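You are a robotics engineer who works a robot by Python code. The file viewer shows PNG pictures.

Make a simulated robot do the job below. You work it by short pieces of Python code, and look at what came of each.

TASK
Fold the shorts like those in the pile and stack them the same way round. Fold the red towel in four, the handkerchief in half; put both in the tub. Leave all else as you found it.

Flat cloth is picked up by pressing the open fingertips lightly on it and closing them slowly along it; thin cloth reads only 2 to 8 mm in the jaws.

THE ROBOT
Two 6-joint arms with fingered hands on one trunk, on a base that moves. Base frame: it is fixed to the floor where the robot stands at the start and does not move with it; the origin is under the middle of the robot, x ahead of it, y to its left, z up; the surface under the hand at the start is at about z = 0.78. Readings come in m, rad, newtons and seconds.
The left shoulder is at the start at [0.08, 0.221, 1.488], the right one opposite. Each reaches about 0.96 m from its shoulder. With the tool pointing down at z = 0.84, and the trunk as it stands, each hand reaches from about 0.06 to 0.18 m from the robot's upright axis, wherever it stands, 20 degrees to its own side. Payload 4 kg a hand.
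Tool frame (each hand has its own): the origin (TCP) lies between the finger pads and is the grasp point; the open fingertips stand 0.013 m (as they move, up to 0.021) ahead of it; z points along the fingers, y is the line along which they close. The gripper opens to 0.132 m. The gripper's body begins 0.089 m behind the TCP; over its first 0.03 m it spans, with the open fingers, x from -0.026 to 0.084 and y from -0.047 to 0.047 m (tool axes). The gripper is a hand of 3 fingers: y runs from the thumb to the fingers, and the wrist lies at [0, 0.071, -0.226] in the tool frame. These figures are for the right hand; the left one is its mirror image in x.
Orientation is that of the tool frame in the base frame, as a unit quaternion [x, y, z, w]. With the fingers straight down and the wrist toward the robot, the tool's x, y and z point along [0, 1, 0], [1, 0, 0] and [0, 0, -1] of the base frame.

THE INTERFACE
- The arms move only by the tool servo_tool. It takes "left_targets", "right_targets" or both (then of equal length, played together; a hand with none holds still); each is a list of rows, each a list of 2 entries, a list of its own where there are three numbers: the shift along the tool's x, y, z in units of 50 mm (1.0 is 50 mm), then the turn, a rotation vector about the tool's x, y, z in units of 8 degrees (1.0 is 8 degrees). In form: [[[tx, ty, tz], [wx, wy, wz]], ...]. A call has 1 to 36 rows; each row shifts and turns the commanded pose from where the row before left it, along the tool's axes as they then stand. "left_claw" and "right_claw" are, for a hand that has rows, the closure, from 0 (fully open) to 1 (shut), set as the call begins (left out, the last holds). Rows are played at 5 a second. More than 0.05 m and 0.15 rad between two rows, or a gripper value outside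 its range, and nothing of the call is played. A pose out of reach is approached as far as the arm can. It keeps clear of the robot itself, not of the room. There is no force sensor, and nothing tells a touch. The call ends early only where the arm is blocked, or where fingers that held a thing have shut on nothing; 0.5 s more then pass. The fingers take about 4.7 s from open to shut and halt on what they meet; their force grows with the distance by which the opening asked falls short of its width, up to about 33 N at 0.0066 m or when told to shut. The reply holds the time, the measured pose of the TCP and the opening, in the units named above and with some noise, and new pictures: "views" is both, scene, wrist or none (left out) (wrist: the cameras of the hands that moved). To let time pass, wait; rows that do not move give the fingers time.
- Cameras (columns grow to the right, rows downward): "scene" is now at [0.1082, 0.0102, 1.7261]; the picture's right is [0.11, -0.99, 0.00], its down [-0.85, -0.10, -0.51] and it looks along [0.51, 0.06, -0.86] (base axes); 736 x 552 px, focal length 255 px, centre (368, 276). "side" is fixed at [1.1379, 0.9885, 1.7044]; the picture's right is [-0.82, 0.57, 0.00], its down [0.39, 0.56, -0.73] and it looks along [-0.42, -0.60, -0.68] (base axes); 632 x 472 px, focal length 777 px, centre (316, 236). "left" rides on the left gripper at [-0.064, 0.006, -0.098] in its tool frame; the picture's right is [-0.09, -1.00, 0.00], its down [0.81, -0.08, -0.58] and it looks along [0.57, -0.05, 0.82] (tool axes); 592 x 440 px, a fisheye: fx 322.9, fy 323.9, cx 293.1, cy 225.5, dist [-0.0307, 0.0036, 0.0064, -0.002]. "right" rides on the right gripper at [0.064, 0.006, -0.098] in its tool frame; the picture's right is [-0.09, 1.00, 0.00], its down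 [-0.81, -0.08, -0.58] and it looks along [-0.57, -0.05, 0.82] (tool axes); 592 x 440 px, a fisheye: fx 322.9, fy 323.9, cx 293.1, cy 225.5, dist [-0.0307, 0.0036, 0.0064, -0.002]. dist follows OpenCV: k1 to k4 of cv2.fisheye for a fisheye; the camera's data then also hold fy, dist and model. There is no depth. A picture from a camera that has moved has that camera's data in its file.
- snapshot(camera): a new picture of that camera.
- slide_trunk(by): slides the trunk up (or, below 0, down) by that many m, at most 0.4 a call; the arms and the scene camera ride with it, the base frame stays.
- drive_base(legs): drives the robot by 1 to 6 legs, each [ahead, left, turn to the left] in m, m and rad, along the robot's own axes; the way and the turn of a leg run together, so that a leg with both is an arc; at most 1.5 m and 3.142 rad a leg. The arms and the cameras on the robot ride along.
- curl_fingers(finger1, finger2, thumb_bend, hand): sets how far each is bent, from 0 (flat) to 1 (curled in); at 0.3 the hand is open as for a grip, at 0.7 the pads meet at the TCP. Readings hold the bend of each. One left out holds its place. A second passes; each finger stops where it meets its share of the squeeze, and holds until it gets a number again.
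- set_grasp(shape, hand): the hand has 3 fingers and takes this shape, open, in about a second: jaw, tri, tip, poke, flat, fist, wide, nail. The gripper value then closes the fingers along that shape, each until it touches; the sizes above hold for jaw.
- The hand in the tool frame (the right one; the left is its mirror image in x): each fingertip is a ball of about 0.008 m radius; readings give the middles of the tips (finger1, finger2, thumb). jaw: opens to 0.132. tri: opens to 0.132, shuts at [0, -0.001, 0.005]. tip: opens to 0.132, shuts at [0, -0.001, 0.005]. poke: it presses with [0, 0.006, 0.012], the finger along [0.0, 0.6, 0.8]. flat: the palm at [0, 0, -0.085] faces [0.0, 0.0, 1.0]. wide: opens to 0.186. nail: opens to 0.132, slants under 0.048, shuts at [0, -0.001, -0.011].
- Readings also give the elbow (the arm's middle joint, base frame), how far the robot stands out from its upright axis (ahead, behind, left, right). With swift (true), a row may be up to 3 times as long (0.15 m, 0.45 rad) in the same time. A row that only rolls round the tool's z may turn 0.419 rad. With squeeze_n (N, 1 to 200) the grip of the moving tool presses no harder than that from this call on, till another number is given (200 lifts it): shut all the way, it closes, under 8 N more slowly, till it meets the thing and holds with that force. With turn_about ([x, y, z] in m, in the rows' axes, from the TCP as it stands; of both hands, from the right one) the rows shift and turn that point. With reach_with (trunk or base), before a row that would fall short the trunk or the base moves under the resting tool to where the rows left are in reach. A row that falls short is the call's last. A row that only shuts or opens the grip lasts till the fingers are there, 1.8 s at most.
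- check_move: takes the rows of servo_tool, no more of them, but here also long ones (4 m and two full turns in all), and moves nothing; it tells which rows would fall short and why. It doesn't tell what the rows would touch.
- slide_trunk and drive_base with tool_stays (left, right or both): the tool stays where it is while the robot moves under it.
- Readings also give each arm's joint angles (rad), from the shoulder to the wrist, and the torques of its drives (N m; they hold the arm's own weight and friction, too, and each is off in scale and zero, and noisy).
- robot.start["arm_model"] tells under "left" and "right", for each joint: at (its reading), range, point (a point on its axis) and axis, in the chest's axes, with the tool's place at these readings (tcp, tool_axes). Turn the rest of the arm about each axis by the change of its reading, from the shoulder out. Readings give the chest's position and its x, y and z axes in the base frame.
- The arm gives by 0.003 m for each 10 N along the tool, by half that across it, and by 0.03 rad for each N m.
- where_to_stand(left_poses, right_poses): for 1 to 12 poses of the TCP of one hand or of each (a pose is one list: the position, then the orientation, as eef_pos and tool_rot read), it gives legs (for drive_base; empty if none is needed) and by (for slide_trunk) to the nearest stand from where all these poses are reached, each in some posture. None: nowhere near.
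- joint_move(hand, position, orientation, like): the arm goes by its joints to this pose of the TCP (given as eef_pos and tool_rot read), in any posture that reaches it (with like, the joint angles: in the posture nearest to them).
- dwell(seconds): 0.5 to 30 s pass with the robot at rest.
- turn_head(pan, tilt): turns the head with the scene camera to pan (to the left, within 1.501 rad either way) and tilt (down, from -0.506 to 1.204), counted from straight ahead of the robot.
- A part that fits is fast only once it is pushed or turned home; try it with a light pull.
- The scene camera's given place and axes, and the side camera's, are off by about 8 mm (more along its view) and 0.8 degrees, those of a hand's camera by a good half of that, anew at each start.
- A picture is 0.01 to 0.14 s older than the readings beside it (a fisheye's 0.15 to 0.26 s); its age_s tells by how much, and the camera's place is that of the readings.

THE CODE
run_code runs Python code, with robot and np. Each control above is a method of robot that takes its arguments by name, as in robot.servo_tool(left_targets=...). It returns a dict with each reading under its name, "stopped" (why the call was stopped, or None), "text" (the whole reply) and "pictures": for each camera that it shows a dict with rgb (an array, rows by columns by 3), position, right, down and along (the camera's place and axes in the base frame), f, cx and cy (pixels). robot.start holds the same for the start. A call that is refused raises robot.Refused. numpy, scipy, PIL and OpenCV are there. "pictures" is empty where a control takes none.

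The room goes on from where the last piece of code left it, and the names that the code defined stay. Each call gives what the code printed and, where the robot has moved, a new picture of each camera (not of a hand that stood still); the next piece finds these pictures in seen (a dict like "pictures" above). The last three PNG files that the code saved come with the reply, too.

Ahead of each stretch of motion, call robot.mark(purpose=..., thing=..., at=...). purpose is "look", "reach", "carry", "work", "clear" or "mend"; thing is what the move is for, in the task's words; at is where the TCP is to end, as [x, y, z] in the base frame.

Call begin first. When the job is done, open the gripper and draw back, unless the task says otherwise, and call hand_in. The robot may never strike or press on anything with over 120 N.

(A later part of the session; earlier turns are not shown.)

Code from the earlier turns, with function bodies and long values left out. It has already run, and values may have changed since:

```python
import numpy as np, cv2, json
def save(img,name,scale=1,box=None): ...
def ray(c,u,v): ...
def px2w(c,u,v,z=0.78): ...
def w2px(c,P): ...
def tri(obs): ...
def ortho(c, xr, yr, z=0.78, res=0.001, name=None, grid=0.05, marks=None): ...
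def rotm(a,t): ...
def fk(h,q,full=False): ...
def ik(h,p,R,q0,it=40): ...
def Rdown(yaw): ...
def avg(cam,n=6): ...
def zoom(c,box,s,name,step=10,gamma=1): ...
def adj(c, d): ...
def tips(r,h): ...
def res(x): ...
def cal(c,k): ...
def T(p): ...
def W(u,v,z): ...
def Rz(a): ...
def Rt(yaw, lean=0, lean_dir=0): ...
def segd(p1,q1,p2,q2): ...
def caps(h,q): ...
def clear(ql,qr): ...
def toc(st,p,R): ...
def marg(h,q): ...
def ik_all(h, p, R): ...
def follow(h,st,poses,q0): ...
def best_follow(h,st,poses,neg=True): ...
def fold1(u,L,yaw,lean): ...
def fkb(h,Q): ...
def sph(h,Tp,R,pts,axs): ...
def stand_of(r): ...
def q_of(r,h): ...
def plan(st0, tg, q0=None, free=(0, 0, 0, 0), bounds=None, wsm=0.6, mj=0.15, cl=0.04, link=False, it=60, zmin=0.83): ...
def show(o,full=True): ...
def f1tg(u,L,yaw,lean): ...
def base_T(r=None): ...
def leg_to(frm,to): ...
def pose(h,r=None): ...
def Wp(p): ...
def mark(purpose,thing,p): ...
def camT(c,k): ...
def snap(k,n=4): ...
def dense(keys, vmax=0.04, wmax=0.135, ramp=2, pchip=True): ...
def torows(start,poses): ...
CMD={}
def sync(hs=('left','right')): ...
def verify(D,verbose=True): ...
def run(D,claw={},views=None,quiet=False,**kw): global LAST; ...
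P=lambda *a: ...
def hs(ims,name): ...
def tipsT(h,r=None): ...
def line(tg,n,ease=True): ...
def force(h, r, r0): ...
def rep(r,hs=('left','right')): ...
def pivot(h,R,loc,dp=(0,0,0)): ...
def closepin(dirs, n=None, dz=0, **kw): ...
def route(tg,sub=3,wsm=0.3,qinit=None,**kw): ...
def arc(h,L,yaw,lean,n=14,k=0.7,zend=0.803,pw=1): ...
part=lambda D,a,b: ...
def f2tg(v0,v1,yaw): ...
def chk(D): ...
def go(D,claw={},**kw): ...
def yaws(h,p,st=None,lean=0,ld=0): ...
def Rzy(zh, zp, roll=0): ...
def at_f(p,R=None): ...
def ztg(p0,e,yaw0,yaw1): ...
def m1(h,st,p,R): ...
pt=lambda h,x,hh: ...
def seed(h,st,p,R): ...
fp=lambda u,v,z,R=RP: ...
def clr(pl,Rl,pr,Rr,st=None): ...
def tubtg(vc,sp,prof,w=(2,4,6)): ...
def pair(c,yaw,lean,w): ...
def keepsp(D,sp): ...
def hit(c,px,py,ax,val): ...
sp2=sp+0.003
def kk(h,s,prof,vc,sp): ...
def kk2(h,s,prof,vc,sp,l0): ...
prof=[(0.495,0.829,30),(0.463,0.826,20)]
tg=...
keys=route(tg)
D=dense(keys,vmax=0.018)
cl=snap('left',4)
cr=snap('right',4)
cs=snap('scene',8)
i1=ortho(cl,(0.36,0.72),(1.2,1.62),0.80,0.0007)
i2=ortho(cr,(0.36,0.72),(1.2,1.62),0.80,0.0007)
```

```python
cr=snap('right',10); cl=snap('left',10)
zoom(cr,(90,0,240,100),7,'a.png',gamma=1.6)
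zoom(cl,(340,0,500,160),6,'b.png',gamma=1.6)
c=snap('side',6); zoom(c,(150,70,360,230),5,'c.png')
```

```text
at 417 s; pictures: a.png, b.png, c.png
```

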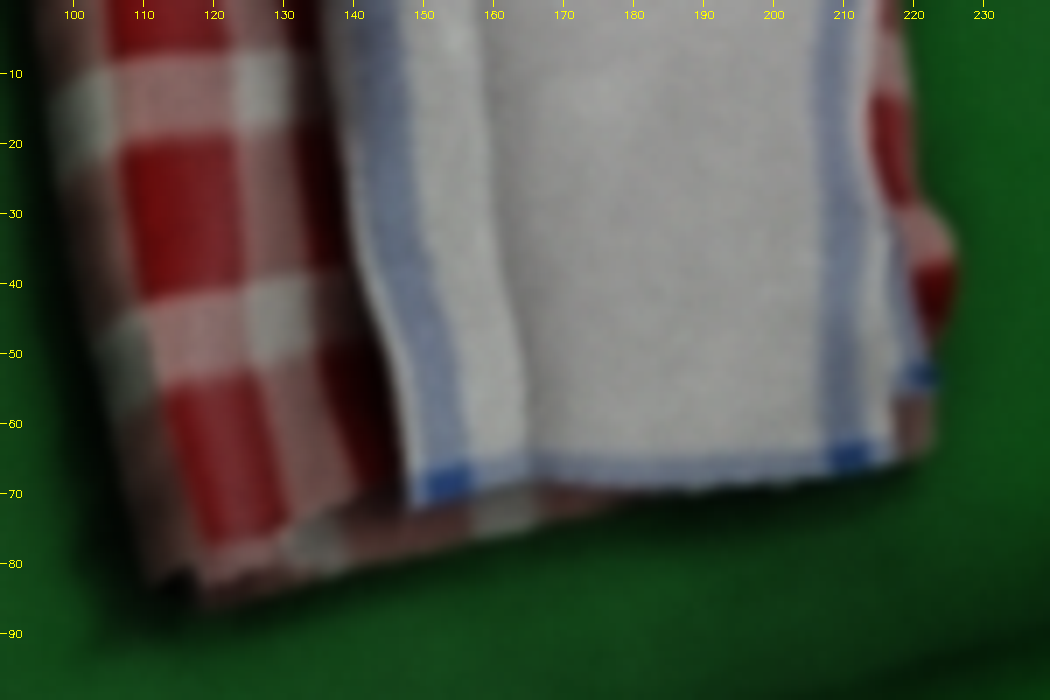

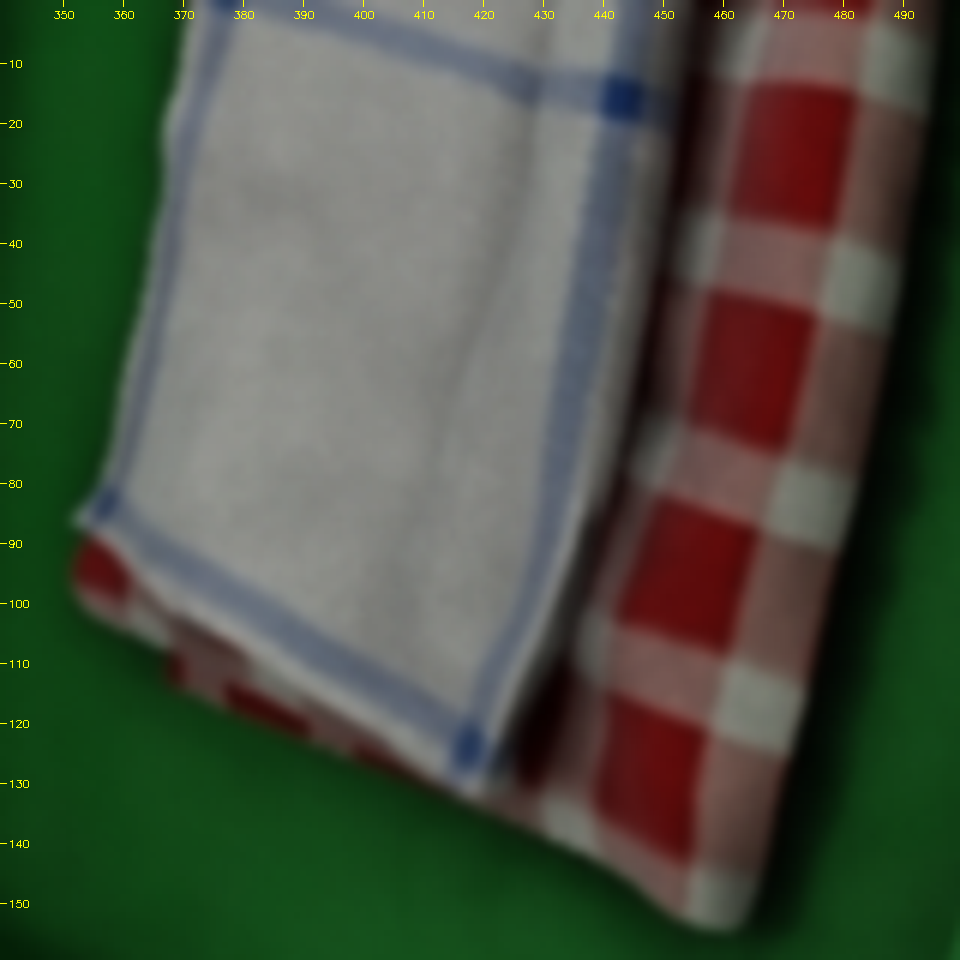

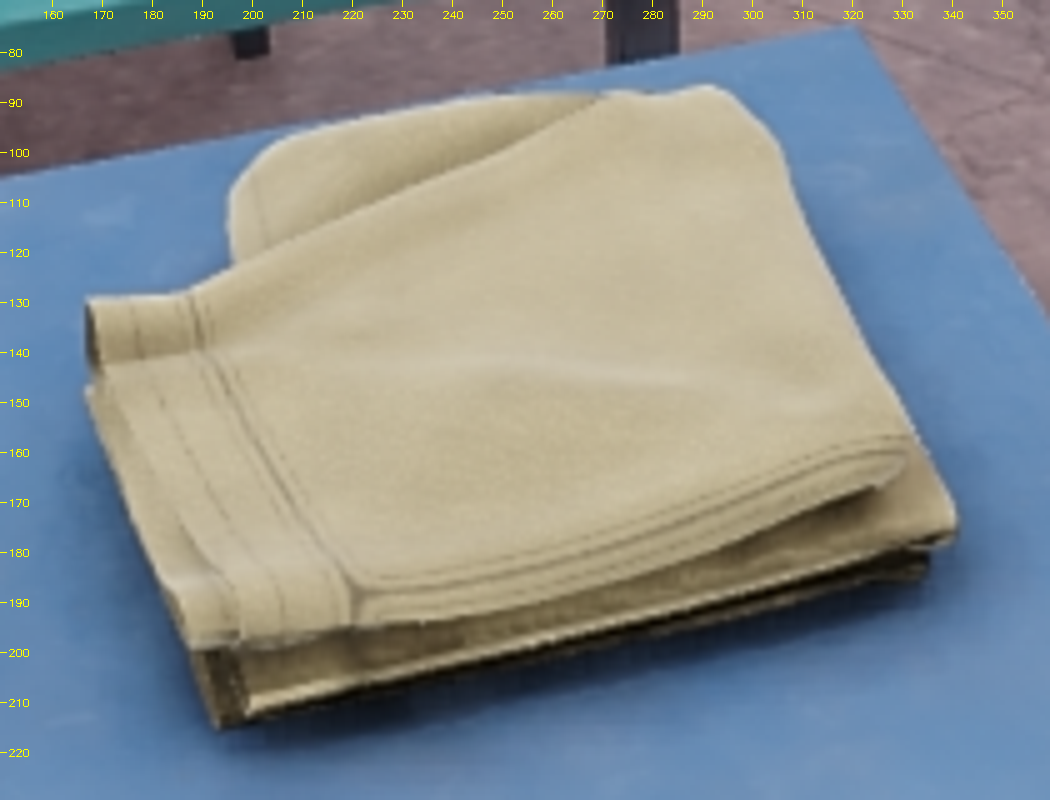

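```python
cs=snap('scene',16)
zoom(cs,(355,255,402,297),20,'a.png',step=5,gamma=1.8)
print('R fold sq',tri([(cs,390,285.5),(cr,153.5,68.5)]))
print('R hem sq',tri([(cs,393.6,268.3),(cr,211,64.5)]))
print('mid fold sq',tri([(cs,360,282.6),(cl,443,16)]))
print('L fold sq',tri([(cs,330.5,278.3),(cl,417.5,124)]))
print('L hem sq',tri([(cs,339.3,256.2),(cl,357,83)]))
print('towel near right',tri([(cs,390.5,295.5),(cr,119,86)]),'near left',tri([(cs,326,292),(cl,461,153)]))
```

```text
R fold sq (array([0.4901, 1.2631, 0.7963]), [np.float64(0.0012482753926850558), np.float64(0.001248275392684714)])
R hem sq (array([0.578 , 1.253 , 0.7951]), [np.float64(0.0005528445098980551), np.float64(0.0005528445098980455)])
mid fold sq (array([0.4839, 1.3873, 0.81  ]), [np.float64(0.0005314336382527855), np.float64(0.0005314336382525838)])
L fold sq (array([0.4895, 1.512 , 0.812 ]), [np.float64(0.0005684471371461215), np.float64(0.0005684471371457579)])
L hem sq (array([0.6125, 1.4961, 0.8001]), [np.float64(0.0017748598272637106), np.float64(0.0017748598272634578)])
towel near right (array([0.4601, 1.2559, 0.7645]), [np.float64(0.00026572853461128196), np.float64(0.00026572853461138496)]) near left (array([0.4137, 1.5118, 0.836 ]), [np.float64(0.001434228260126769), np.float64(0.0014342282601268312)])
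at 417 s; pictures: a.png
```

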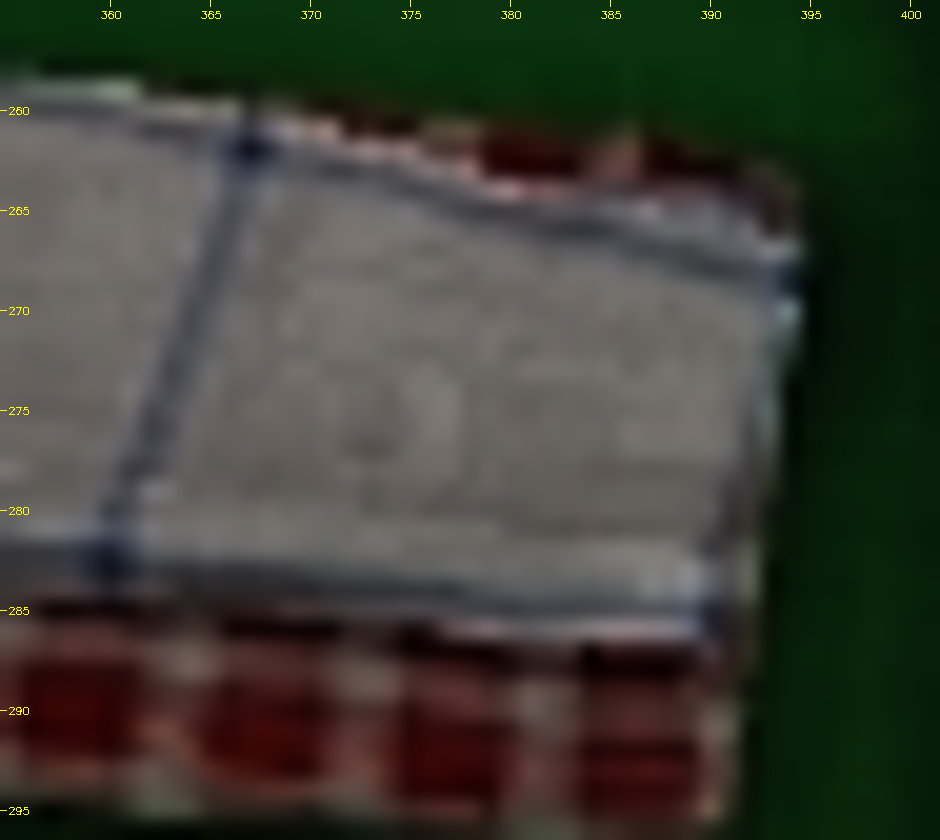

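Request:
hand_in()

```text
Handed in.
```

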